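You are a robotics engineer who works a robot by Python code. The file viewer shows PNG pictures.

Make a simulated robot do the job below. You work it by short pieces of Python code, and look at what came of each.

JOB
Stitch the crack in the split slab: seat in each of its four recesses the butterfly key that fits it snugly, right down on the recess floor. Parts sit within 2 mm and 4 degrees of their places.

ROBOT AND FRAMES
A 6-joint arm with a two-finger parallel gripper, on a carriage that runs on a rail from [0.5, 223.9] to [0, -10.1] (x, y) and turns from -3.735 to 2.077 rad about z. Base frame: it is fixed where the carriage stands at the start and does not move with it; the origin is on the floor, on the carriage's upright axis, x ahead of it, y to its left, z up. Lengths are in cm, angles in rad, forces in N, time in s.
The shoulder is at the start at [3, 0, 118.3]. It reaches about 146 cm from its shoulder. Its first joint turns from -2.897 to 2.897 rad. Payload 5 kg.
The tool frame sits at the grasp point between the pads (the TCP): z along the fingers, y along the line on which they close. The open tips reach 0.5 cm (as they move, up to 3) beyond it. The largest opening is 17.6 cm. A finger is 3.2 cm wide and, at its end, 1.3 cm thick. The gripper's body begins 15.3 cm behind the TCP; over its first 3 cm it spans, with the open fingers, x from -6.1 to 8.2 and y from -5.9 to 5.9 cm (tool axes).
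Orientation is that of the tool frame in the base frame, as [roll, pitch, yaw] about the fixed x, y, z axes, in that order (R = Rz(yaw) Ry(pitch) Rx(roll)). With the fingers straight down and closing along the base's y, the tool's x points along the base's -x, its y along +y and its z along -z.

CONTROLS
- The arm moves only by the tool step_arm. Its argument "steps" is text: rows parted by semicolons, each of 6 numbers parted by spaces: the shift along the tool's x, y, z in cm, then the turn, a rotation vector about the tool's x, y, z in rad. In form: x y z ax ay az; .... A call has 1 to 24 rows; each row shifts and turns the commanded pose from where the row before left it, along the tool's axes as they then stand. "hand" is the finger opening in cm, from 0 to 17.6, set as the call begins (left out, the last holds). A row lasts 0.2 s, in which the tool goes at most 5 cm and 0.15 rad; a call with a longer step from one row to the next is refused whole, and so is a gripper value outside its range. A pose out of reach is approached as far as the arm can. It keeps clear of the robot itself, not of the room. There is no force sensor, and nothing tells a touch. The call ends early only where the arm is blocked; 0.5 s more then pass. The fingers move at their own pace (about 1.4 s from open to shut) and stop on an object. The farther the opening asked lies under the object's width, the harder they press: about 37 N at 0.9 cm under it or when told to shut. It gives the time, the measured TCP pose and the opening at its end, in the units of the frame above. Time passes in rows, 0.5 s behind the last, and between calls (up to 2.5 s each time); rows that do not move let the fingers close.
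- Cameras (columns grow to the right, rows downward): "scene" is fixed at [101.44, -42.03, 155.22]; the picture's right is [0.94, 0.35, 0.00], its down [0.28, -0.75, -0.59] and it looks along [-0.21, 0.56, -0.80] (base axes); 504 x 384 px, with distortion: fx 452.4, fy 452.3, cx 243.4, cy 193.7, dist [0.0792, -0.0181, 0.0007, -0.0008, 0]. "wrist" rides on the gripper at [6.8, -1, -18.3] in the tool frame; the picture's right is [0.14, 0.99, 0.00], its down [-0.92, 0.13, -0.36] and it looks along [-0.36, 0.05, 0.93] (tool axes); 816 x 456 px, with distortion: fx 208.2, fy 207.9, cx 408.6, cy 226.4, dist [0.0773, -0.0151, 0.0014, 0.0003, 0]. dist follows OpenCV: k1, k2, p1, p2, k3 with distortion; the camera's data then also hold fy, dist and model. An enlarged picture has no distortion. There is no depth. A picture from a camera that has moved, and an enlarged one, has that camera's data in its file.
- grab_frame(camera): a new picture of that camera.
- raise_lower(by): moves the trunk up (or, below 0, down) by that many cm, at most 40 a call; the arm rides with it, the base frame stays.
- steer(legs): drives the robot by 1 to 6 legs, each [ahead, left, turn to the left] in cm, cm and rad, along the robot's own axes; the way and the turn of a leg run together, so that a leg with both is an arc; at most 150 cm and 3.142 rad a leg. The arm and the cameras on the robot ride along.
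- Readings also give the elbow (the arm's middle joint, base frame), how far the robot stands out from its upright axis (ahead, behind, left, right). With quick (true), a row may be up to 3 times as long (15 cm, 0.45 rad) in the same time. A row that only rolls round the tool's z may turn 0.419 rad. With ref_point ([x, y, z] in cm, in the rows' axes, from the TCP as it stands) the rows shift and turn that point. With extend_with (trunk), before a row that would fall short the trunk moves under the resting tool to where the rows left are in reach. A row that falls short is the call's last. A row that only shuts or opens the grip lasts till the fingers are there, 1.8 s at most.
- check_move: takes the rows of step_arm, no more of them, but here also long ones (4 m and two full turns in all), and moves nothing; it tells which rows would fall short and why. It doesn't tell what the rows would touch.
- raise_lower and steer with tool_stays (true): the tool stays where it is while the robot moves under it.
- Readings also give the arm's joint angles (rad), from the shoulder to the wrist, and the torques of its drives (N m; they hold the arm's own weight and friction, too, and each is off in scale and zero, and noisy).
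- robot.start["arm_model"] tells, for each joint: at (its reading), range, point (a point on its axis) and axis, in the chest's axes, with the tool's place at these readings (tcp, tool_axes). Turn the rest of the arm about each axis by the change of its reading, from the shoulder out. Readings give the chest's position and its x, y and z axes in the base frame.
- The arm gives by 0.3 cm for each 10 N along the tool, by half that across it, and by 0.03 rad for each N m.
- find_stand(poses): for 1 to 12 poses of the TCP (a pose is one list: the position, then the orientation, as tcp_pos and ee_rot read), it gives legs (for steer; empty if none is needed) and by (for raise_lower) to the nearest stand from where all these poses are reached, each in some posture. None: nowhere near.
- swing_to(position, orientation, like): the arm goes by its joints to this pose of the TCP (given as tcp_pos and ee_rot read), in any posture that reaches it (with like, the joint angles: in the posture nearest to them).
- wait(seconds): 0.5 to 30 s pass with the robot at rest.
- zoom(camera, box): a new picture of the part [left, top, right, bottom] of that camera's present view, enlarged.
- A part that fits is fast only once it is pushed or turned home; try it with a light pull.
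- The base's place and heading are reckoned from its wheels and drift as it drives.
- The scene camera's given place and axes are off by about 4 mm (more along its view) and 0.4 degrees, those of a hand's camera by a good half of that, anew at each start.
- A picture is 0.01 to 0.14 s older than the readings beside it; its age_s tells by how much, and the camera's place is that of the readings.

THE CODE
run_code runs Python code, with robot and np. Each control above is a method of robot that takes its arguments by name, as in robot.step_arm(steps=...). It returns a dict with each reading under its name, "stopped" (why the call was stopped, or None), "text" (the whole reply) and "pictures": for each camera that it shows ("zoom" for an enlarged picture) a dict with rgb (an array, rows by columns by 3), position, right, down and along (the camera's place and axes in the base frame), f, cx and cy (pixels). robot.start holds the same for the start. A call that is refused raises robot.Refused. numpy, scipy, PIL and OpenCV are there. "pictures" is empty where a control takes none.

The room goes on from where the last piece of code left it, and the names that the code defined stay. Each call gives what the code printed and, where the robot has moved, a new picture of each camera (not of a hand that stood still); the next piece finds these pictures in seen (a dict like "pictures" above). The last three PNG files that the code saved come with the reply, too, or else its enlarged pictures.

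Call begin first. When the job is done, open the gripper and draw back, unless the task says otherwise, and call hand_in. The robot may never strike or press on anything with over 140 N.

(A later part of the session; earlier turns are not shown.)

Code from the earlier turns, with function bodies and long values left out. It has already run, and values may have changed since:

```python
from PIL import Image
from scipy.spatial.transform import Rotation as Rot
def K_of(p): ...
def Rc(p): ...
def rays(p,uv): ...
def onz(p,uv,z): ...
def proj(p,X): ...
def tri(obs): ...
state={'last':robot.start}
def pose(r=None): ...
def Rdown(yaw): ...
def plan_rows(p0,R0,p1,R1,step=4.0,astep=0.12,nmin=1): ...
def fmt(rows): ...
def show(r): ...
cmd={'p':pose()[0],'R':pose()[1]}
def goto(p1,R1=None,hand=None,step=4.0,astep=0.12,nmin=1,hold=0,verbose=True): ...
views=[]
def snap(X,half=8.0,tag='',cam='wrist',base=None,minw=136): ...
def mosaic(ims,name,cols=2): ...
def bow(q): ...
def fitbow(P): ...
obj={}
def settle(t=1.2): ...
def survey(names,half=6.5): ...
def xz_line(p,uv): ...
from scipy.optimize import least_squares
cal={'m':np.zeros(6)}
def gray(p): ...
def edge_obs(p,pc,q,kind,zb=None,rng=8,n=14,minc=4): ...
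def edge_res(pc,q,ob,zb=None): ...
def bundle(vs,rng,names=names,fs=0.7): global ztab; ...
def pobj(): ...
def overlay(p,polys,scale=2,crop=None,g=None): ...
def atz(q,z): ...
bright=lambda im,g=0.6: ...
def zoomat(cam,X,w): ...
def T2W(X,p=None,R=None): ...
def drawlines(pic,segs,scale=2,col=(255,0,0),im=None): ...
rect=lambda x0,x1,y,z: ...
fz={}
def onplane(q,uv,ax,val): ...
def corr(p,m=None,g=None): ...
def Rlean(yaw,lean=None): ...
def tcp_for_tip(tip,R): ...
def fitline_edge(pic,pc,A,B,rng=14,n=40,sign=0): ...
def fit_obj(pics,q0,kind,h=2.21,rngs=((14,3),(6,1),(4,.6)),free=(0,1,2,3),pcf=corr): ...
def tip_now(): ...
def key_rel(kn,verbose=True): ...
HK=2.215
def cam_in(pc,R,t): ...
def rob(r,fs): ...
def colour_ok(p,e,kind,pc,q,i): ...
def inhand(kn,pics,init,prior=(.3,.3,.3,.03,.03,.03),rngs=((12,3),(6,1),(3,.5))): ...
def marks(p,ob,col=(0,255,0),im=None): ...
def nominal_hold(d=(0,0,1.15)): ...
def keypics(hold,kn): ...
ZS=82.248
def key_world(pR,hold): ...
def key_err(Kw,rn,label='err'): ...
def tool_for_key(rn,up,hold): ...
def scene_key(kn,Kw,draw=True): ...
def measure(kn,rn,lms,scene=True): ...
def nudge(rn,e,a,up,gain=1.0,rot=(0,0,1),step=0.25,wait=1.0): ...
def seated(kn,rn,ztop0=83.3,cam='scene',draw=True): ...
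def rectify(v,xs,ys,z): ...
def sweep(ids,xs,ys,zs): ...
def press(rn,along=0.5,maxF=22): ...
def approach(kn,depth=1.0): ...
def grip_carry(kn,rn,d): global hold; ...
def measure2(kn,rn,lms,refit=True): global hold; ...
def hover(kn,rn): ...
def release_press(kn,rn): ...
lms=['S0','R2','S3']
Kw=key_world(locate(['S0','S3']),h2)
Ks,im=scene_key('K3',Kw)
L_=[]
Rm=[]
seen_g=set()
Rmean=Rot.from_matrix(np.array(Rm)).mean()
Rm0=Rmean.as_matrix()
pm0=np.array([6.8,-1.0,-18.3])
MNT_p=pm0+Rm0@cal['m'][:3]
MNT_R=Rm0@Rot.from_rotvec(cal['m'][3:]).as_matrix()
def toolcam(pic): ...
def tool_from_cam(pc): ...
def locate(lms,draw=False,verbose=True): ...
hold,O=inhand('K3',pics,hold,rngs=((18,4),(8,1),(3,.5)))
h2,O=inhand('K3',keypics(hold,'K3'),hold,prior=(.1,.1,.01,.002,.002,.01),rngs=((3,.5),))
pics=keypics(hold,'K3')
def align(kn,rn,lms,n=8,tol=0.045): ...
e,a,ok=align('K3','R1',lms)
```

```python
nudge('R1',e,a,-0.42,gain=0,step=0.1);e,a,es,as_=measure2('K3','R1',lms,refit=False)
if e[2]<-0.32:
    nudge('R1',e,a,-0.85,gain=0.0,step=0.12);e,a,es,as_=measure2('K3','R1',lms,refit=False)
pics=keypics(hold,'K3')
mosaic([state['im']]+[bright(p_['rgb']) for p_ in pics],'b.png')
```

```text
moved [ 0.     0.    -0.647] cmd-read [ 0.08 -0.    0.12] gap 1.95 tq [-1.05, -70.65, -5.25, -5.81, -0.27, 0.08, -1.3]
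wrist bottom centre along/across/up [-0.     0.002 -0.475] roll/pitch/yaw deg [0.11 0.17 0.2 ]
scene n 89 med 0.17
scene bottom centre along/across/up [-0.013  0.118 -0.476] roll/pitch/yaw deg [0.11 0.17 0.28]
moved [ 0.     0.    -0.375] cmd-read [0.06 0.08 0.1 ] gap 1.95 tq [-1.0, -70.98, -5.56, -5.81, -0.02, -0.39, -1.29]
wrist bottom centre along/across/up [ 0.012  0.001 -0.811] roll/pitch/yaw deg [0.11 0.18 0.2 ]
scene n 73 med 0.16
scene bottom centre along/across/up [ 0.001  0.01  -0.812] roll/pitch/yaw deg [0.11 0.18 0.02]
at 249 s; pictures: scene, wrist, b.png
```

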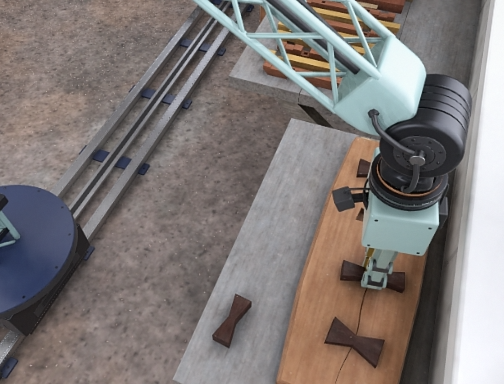

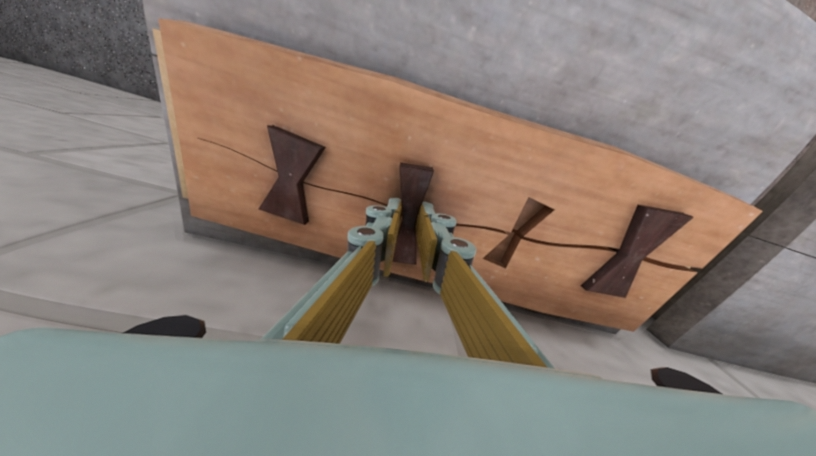

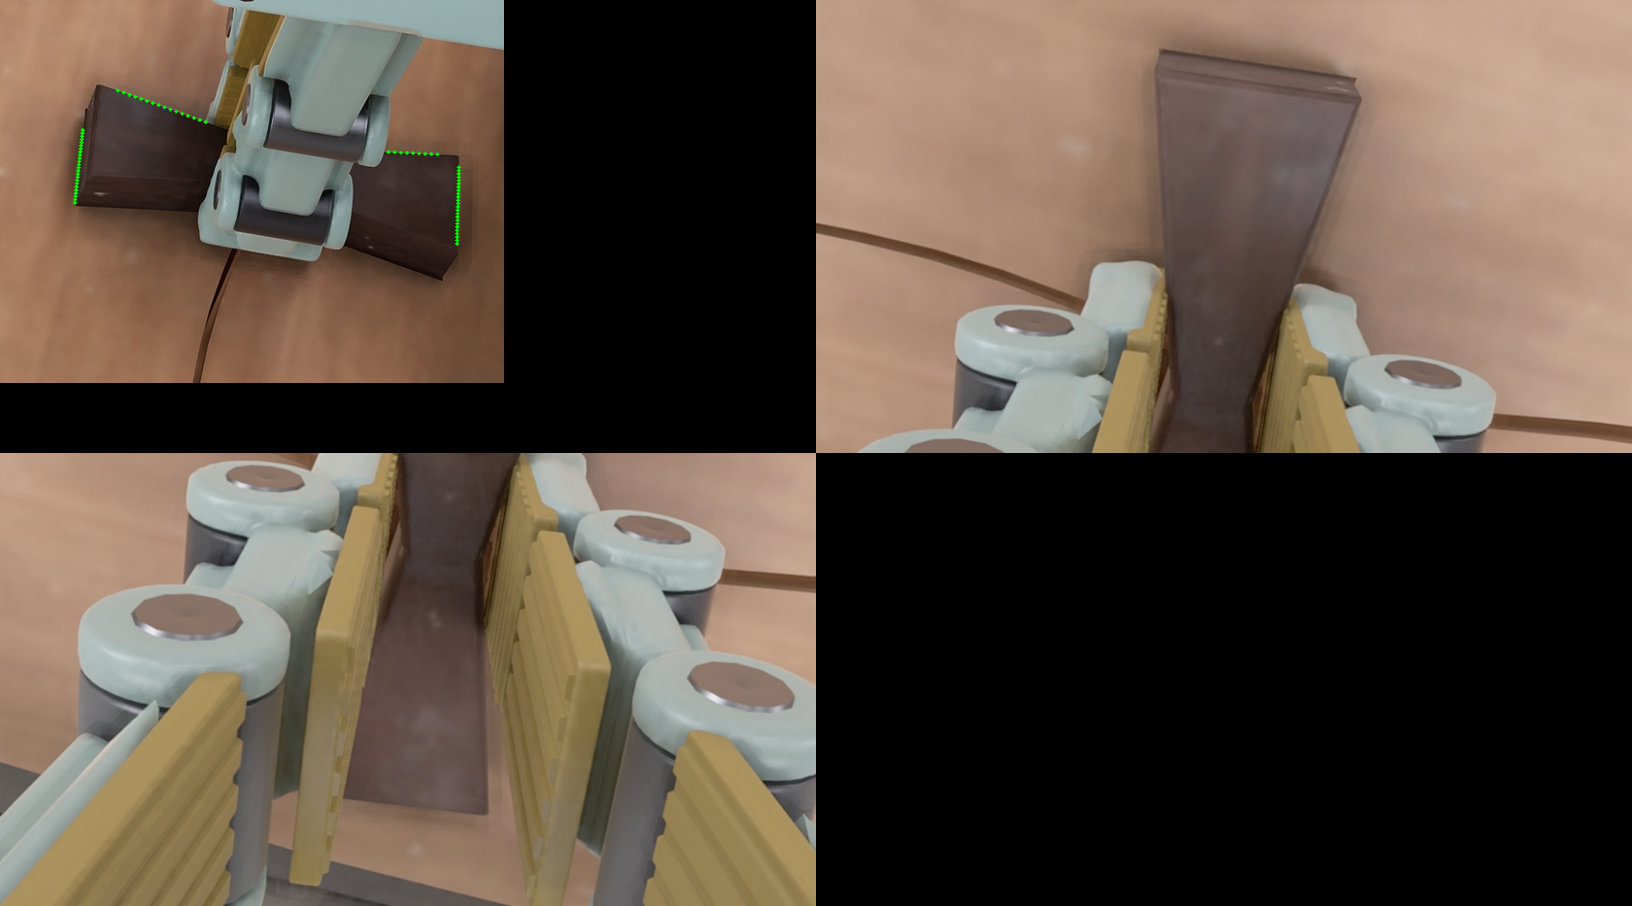

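```python
release_press('K3','R1')
obj['S1']=np.r_[obj['R1'][:2],83.06,obj['R1'][3],obj['K3'][4:]]
def wcam(pic):
    q=dict(pic);p,R=pic['tcp'],pic['Rt'];q['position']=p+R@MNT_p;q['right'],q['down'],q['along']=(R@MNT_R).T;return q
def key_rel(kn,verbose=True):
    k=obj[kn];z=zoomat('wrist',k[:3],200)
    q,n,e=fit_obj([z],k,'K',pcf=wcam);t=tip_now();p,R=pose();yaw=np.arctan2(-R[1,0],-R[0,0])
    d=q[:3]-t;dy=(q[3]-yaw+np.pi/2)%np.pi-np.pi/2
    if verbose: print('key-tip',np.round(d,3),'dyaw deg',round(np.degrees(dy),2),n,round(e,2))
    return d,dy,z
d,z=approach('K0')
mosaic([z,zoomat('scene',obj['K0'][:3],84)],'a.png')
```

```text
cmd tip 83.6 read tip 83.4 F~ -1.1 None
cmd tip 83.4 read tip 83.43 F~ 2.2 None
cmd tip 83.2 read tip 83.42 F~ 5.9 None
cmd tip 83.0 read tip 83.42 F~ 8.0 None
cmd tip 82.8 read tip 83.41 F~ 11.4 None
cmd tip 82.6 read tip 83.41 F~ 14.6 None
cmd tip 82.4 read tip 83.4 F~ 19.8 None
t 270.0 tcp [96.73 -0.88 90.83] tilt/yaw deg [-0.03 -3.78  7.83] gap 5.01 stop None q [0.014, 0.929, 0.0, 1.412, 0.014, 0.735, -0.161] tq [-1.04, -61.49, -5.98, -3.88, -0.19, -0.16, -0.88]
K3 in R1 scene top silhouette z 83.057 depth 1.596 xy [-0.003  0.001] roll/pitch [0.05 0.26] inliers 72 72
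key-tip [ 0.178  0.004 -1.39 ] dyaw deg -0.01 118 0.17
key-tip [ 0.084 -0.04  -0.363] dyaw deg -0.01 118 0.16
key-tip [ 0.079 -0.047  0.997] dyaw deg 0.02 117 0.23
at 280 s; pictures: scene, wrist, b.png, a.png
```

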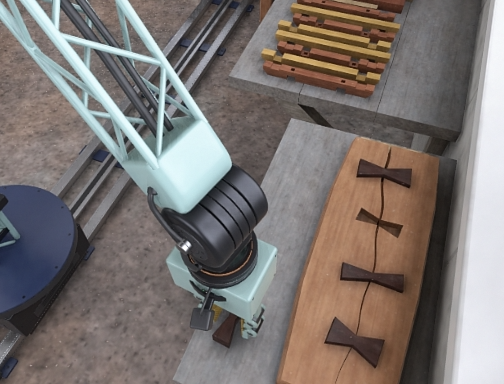

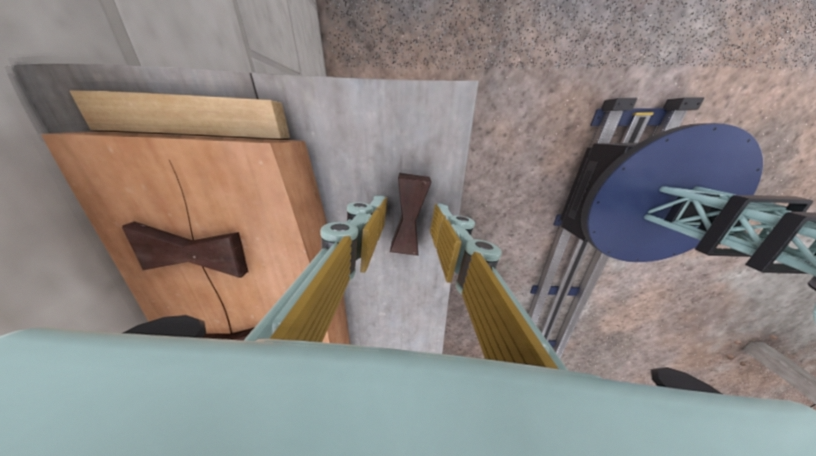

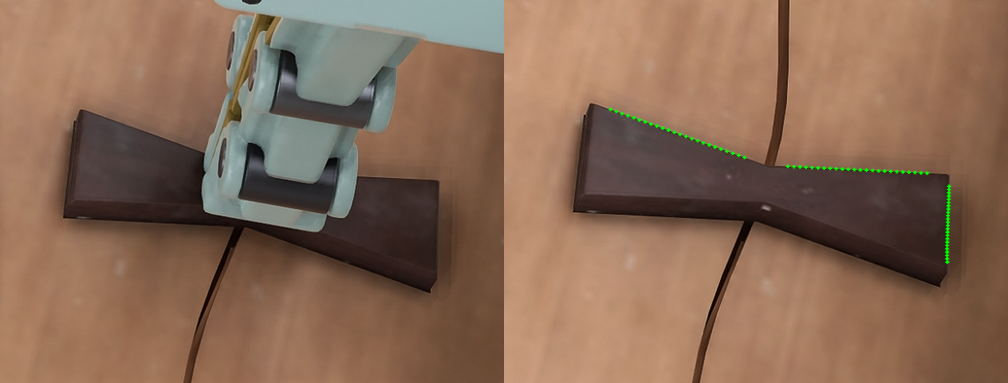

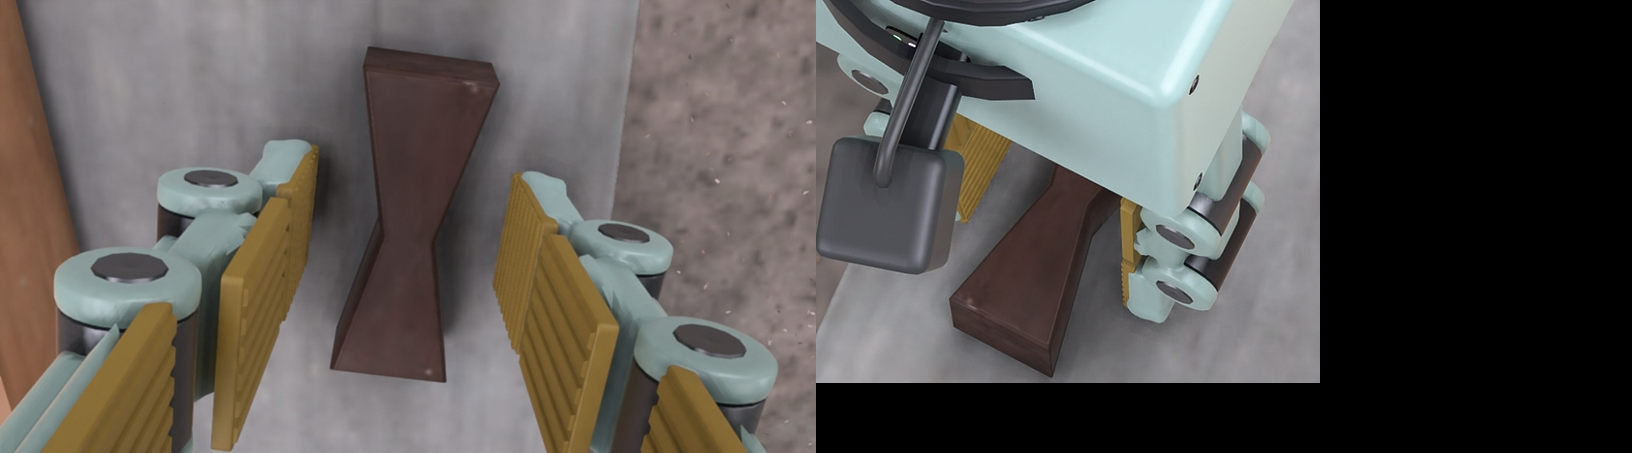

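```python
grip_carry('K0','R2',d)
lms=['S0','S1','S3']
hover('K0','R2')
e,a,ok=align('K0','R2',lms);print(ok)
Image.fromarray(state['im']).save('a.png')
```

```text
t 282.8 tcp [ 89.46 -15.69  81.9 ] tilt/yaw deg [ 0.15 -4.01 83.23] gap 2.07 stop None q [0.206, 0.986, 0.0, 1.524, 0.115, 0.644, -1.751] tq [0.27, -61.3, -6.03, -1.98, 0.18, 0.2, -1.21]
t 290.4 tcp [103.61   6.11  89.82] tilt/yaw deg [-0.03 -3.84 -9.03] gap 2.07 stop None q [-0.066, 1.038, 0.0, 1.169, -0.021, 0.869, 0.236] tq [-1.38, -65.05, -7.56, -5.07, -0.05, 0.0, -1.27]
inhand d [-0.033 -0.074 -0.024] [-0.12 -0.42 -0.19] n 129 med 0.09 sd [0.007 0.005 0.014] [0.2  0.19 0.09]
t 294.6 tcp [108.47  11.04  86.76] tilt/yaw deg [ 0.15 -3.21 -9.03] gap 2.07 stop None q [-0.11, 1.162, 0.0, 0.941, -0.016, 0.981, 0.274] tq [-0.8, -68.78, -5.82, -6.44, -0.12, -0.15, -1.23]
wrist bottom centre along/across/up [-0.096 -0.022  0.581] roll/pitch/yaw deg [0.04 0.31 0.05]
scene n 89 med 0.07
scene bottom centre along/across/up [-0.101  0.023  0.581] roll/pitch/yaw deg [ 0.04  0.31 -0.03]
moved [ 0.054 -0.009 -0.381] cmd-read [0.17 0.14 0.16] gap 2.07 tq [-1.56, -71.25, -5.56, -5.46, -0.14, -0.24, -1.09]
wrist bottom centre along/across/up [ 0.042 -0.053  0.17 ] roll/pitch/yaw deg [0.03 0.31 0.05]
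scene n 83 med 0.07
scene bottom centre along/across/up [ 0.037 -0.002  0.17 ] roll/pitch/yaw deg [ 0.03  0.31 -0.09]
True
at 297 s; pictures: scene, wrist, b.png, a.png
```

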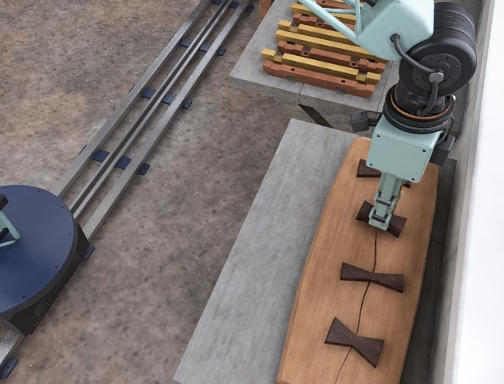

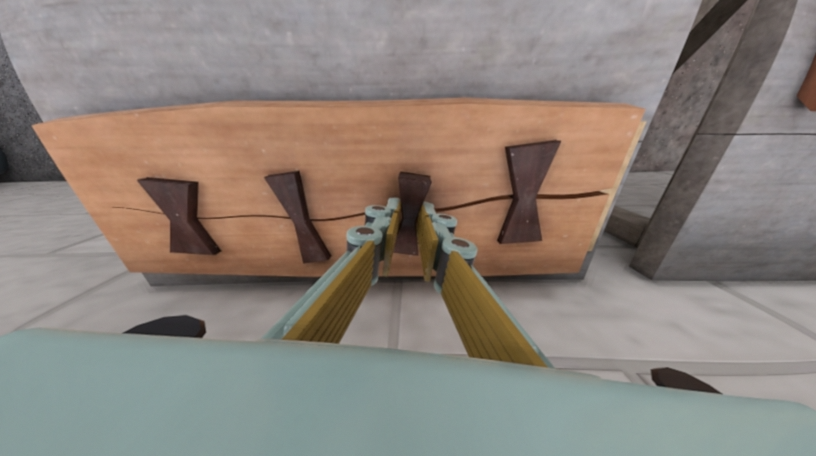

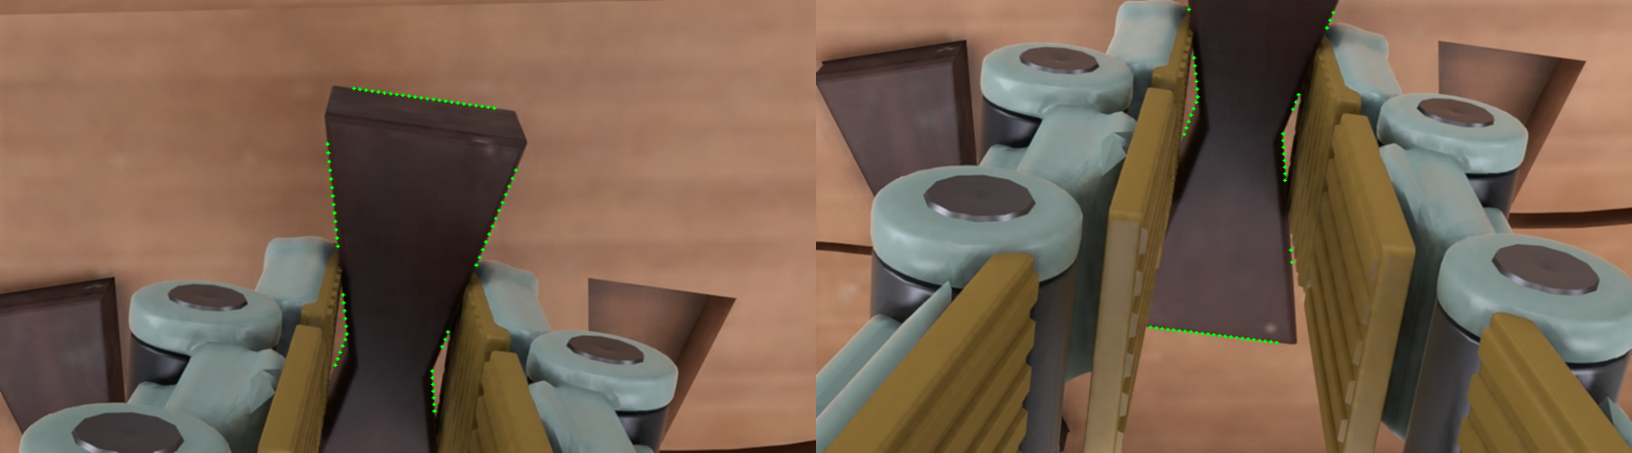

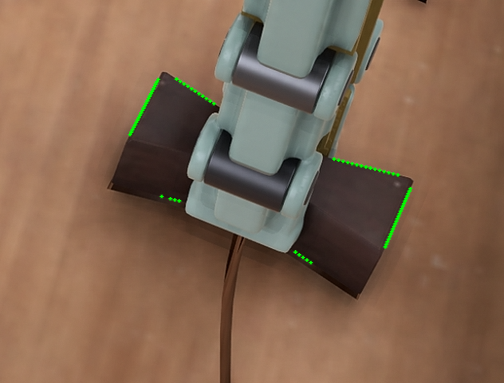

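```python
nudge('R2',e,a,-0.42,gain=0,step=0.1);e,a,es,as_=measure2('K0','R2',lms,refit=False)
if e[2]<-0.32:
    nudge('R2',e,a,-0.85,gain=0.0,step=0.12);e,a,es,as_=measure2('K0','R2',lms,refit=False)
pics=keypics(hold,'K0')
mosaic([state['im']]+[bright(p_['rgb']) for p_ in pics],'b.png')
```

```text
moved [ 0.    0.   -0.59] cmd-read [0.13 0.08 0.26] gap 2.07 tq [-1.99, -70.35, -6.79, -6.51, 0.0, -0.14, -1.21]
wrist bottom centre along/across/up [-0.001  0.016 -0.465] roll/pitch/yaw deg [0.04 0.31 0.06]
scene n 101 med 0.08
scene bottom centre along/across/up [-0.01   0.177 -0.465] roll/pitch/yaw deg [0.04 0.31 0.21]
moved [ 0.     0.    -0.385] cmd-read [0.22 0.04 0.14] gap 2.07 tq [-1.92, -68.8, -6.03, -4.52, 0.07, 0.61, -1.12]
wrist bottom centre along/across/up [-0.014 -0.016 -0.857] roll/pitch/yaw deg [0.05 0.17 0.02]
scene n 74 med 0.07
scene bottom centre along/across/up [-0.021  0.037 -0.857] roll/pitch/yaw deg [ 0.05  0.17 -0.13]
at 301 s; pictures: scene, wrist, b.png
```

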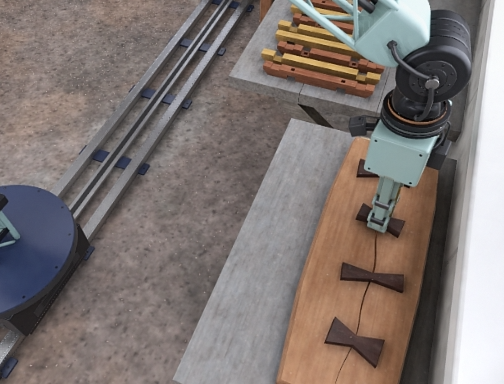

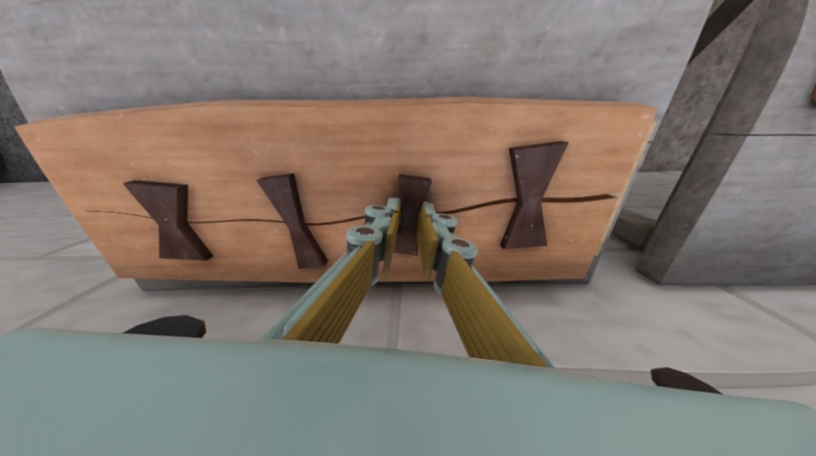

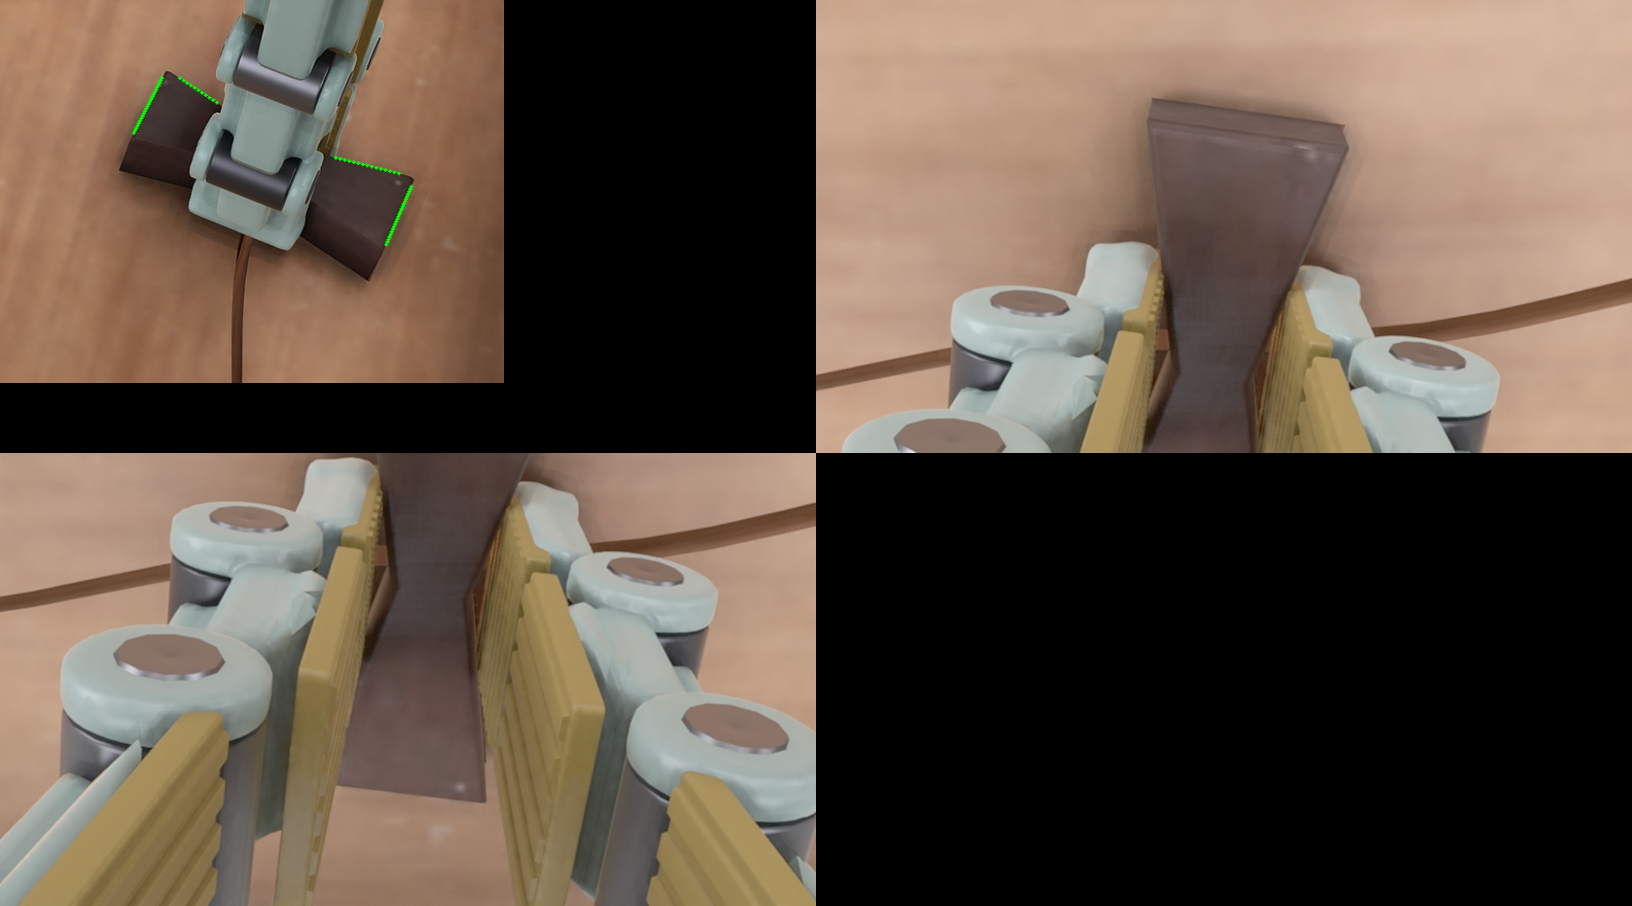

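```python
release_press('K0','R2')
goto([88,6,96],Rdown(0),hand=17.6,step=2,verbose=False);show(settle(1.5))
pairs=[('K2','R0'),('K3','R1'),('K0','R2'),('K1','R3')]
ims=[seated(k_,r_)[1] for k_,r_ in pairs];mosaic(ims,'a.png')
mosaic([bright(zoomat('wrist',obj[r_][:3]+[0,0,.5],136)['rgb'],.75) for k_,r_ in pairs],'c.png')
```

```text
cmd tip 83.6 read tip 83.52 F~ 0.8 None
cmd tip 83.4 read tip 83.49 F~ 3.0 None
cmd tip 83.2 read tip 83.49 F~ 6.0 None
cmd tip 83.0 read tip 83.48 F~ 8.8 None
cmd tip 82.8 read tip 83.47 F~ 11.5 None
cmd tip 82.6 read tip 83.47 F~ 17.0 None
cmd tip 82.4 read tip 83.47 F~ 18.4 None
t 323.0 tcp [96.68 10.98 90.81] tilt/yaw deg [-0.09 -3.84 -9.03] gap 5.01 stop None q [-0.124, 0.937, 0.0, 1.395, -0.03, 0.747, 0.304] tq [-2.57, -61.39, -5.44, -3.46, -0.09, -0.14, -1.13]
K0 in R2 scene top silhouette z 83.078 depth 1.575 xy [-0.017 -0.001] roll/pitch [ 0.02 -0.05] inliers 96 96
t 326.2 tcp [87.93  5.98 95.82] tilt/yaw deg [0.15 0.34 0.09] gap 17.61 stop None q [-0.07, 0.801, 0.0, 1.585, 0.005, 0.761, 0.065] tq [-1.51, -56.75, -6.88, -4.4, -0.06, 0.17, -1.1]
K2 in R0 scene top silhouette z 83.048 depth 1.605 xy [ 0.028 -0.007] roll/pitch [-0.05  0.31] inliers 70 70
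K3 in R1 scene top silhouette z 83.056 depth 1.597 xy [-0.003  0.001] roll/pitch [0.05 0.27] inliers 72 72
K0 in R2 scene top silhouette z 83.078 depth 1.575 xy [-0.017 -0.001] roll/pitch [ 0.02 -0.05] inliers 96 96
K1 in R3 scene top silhouette z 83.113 depth 1.54 xy [ 0.005 -0.001] roll/pitch [0.01 0.06] inliers 72 72
at 326 s; pictures: scene, wrist, b.png, a.png, c.png
```

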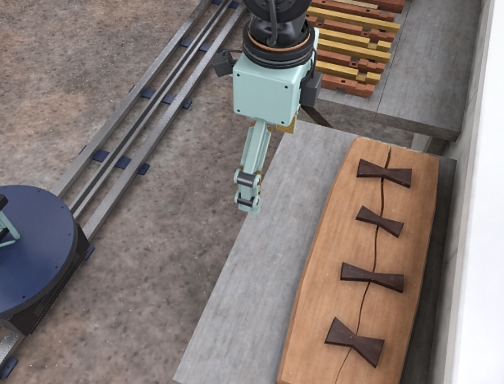

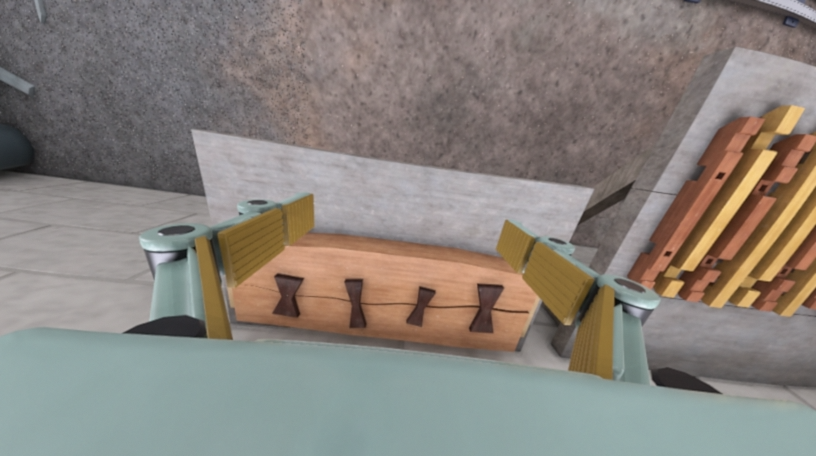

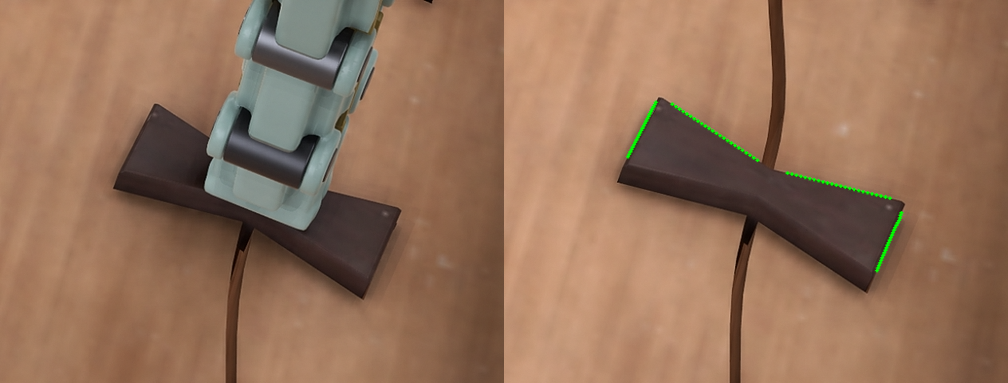

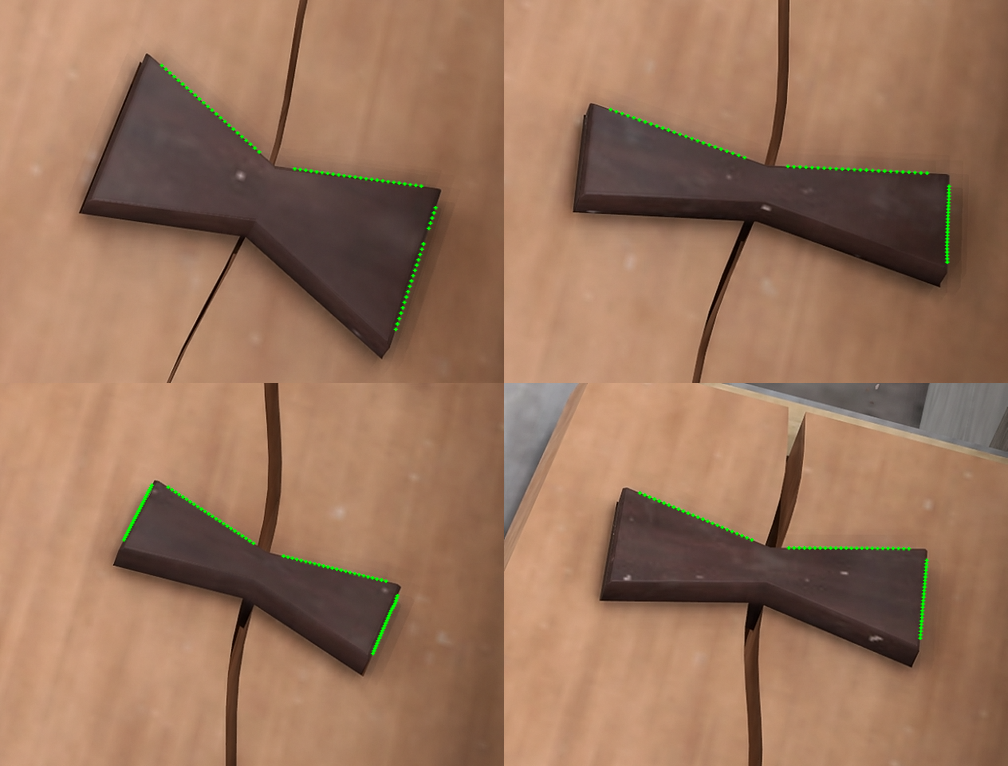

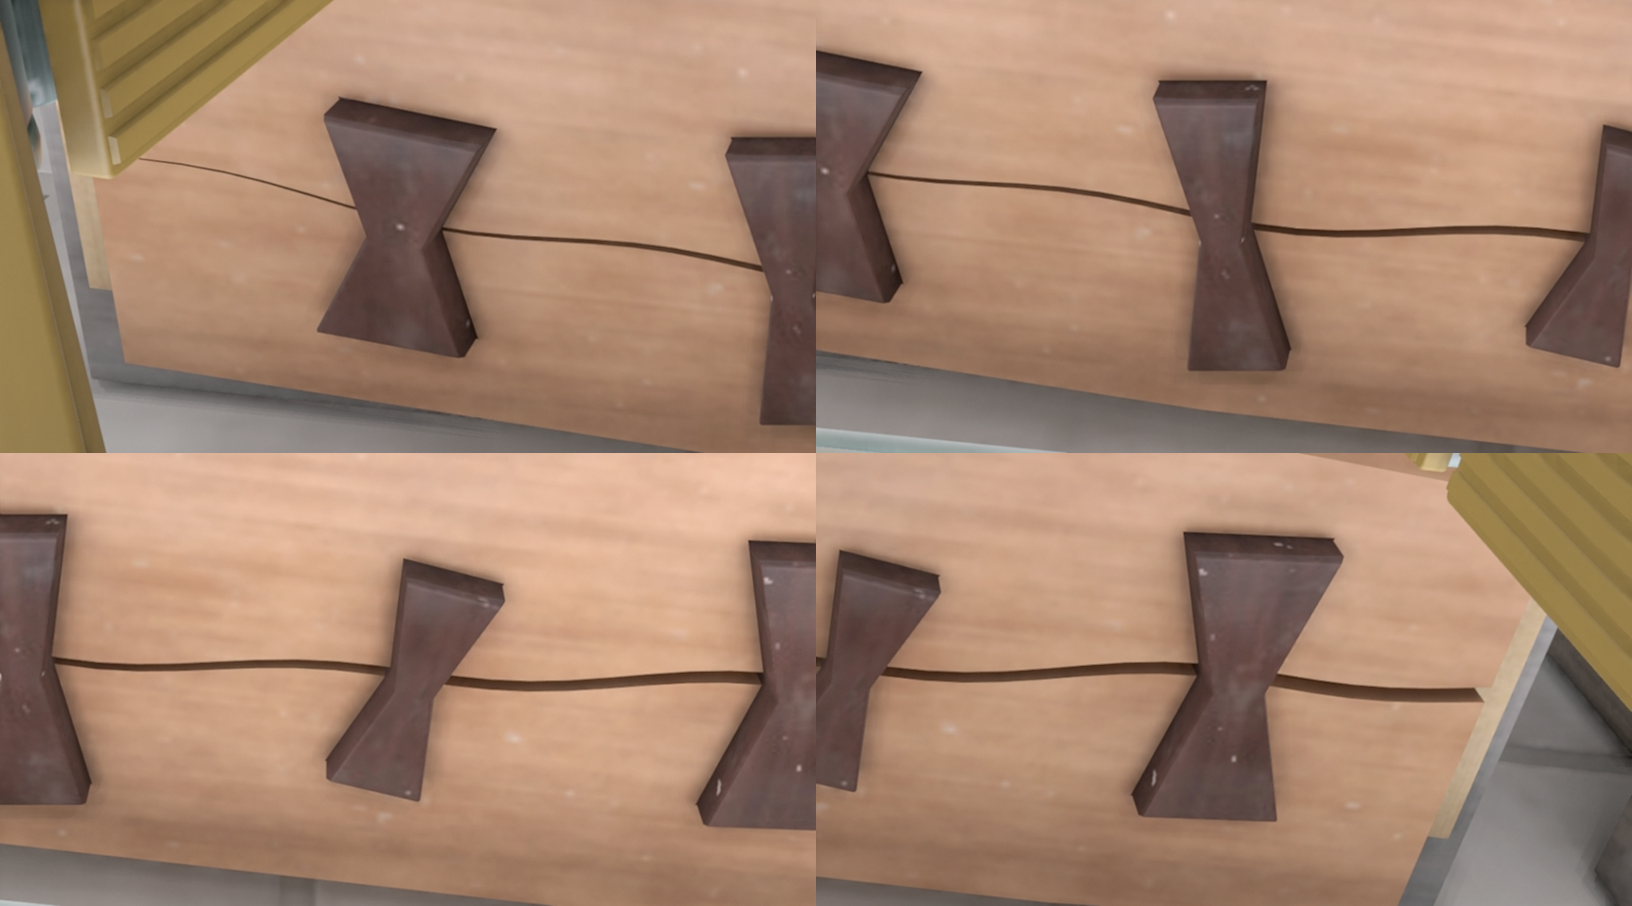

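```python
goto([70,3,107],Rdown(0),hand=17.6,step=3,verbose=False);show(settle(1.5))
z=robot.zoom(camera='scene',box=[170,110,470,384])
```

```text
t 329.7 tcp [ 69.9    2.79 106.88] tilt/yaw deg [-0.03  0.11  0.09] gap 17.61 stop None q [-0.042, 0.48, 0.0, 1.981, 0.002, 0.684, 0.04] tq [-1.26, -41.87, -5.66, -3.02, 0.2, 0.09, -1.03]
at 330 s; pictures: scene, wrist, 826_zoom.png
```

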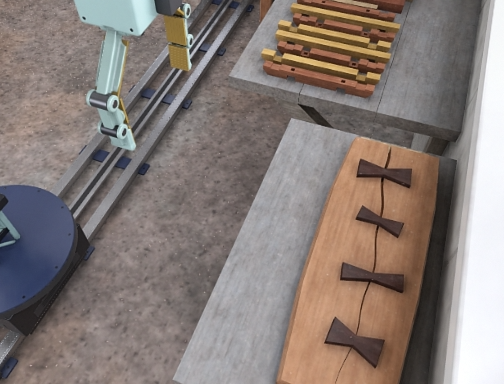

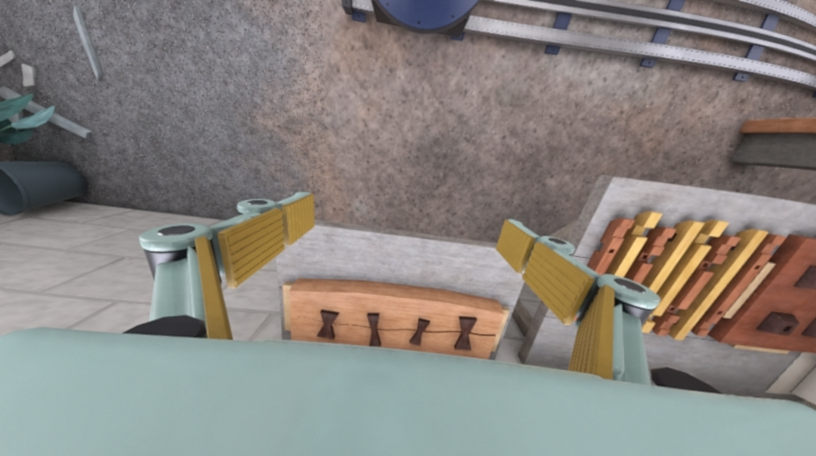

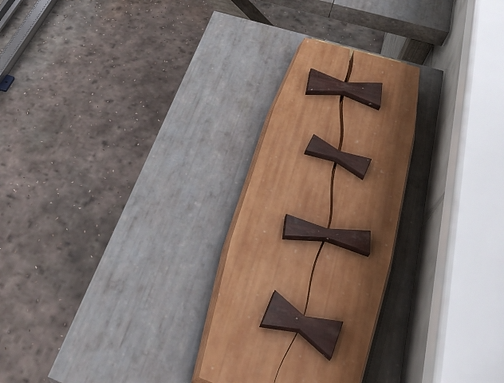

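Request:
hand_in()

```text
Handed in.
```

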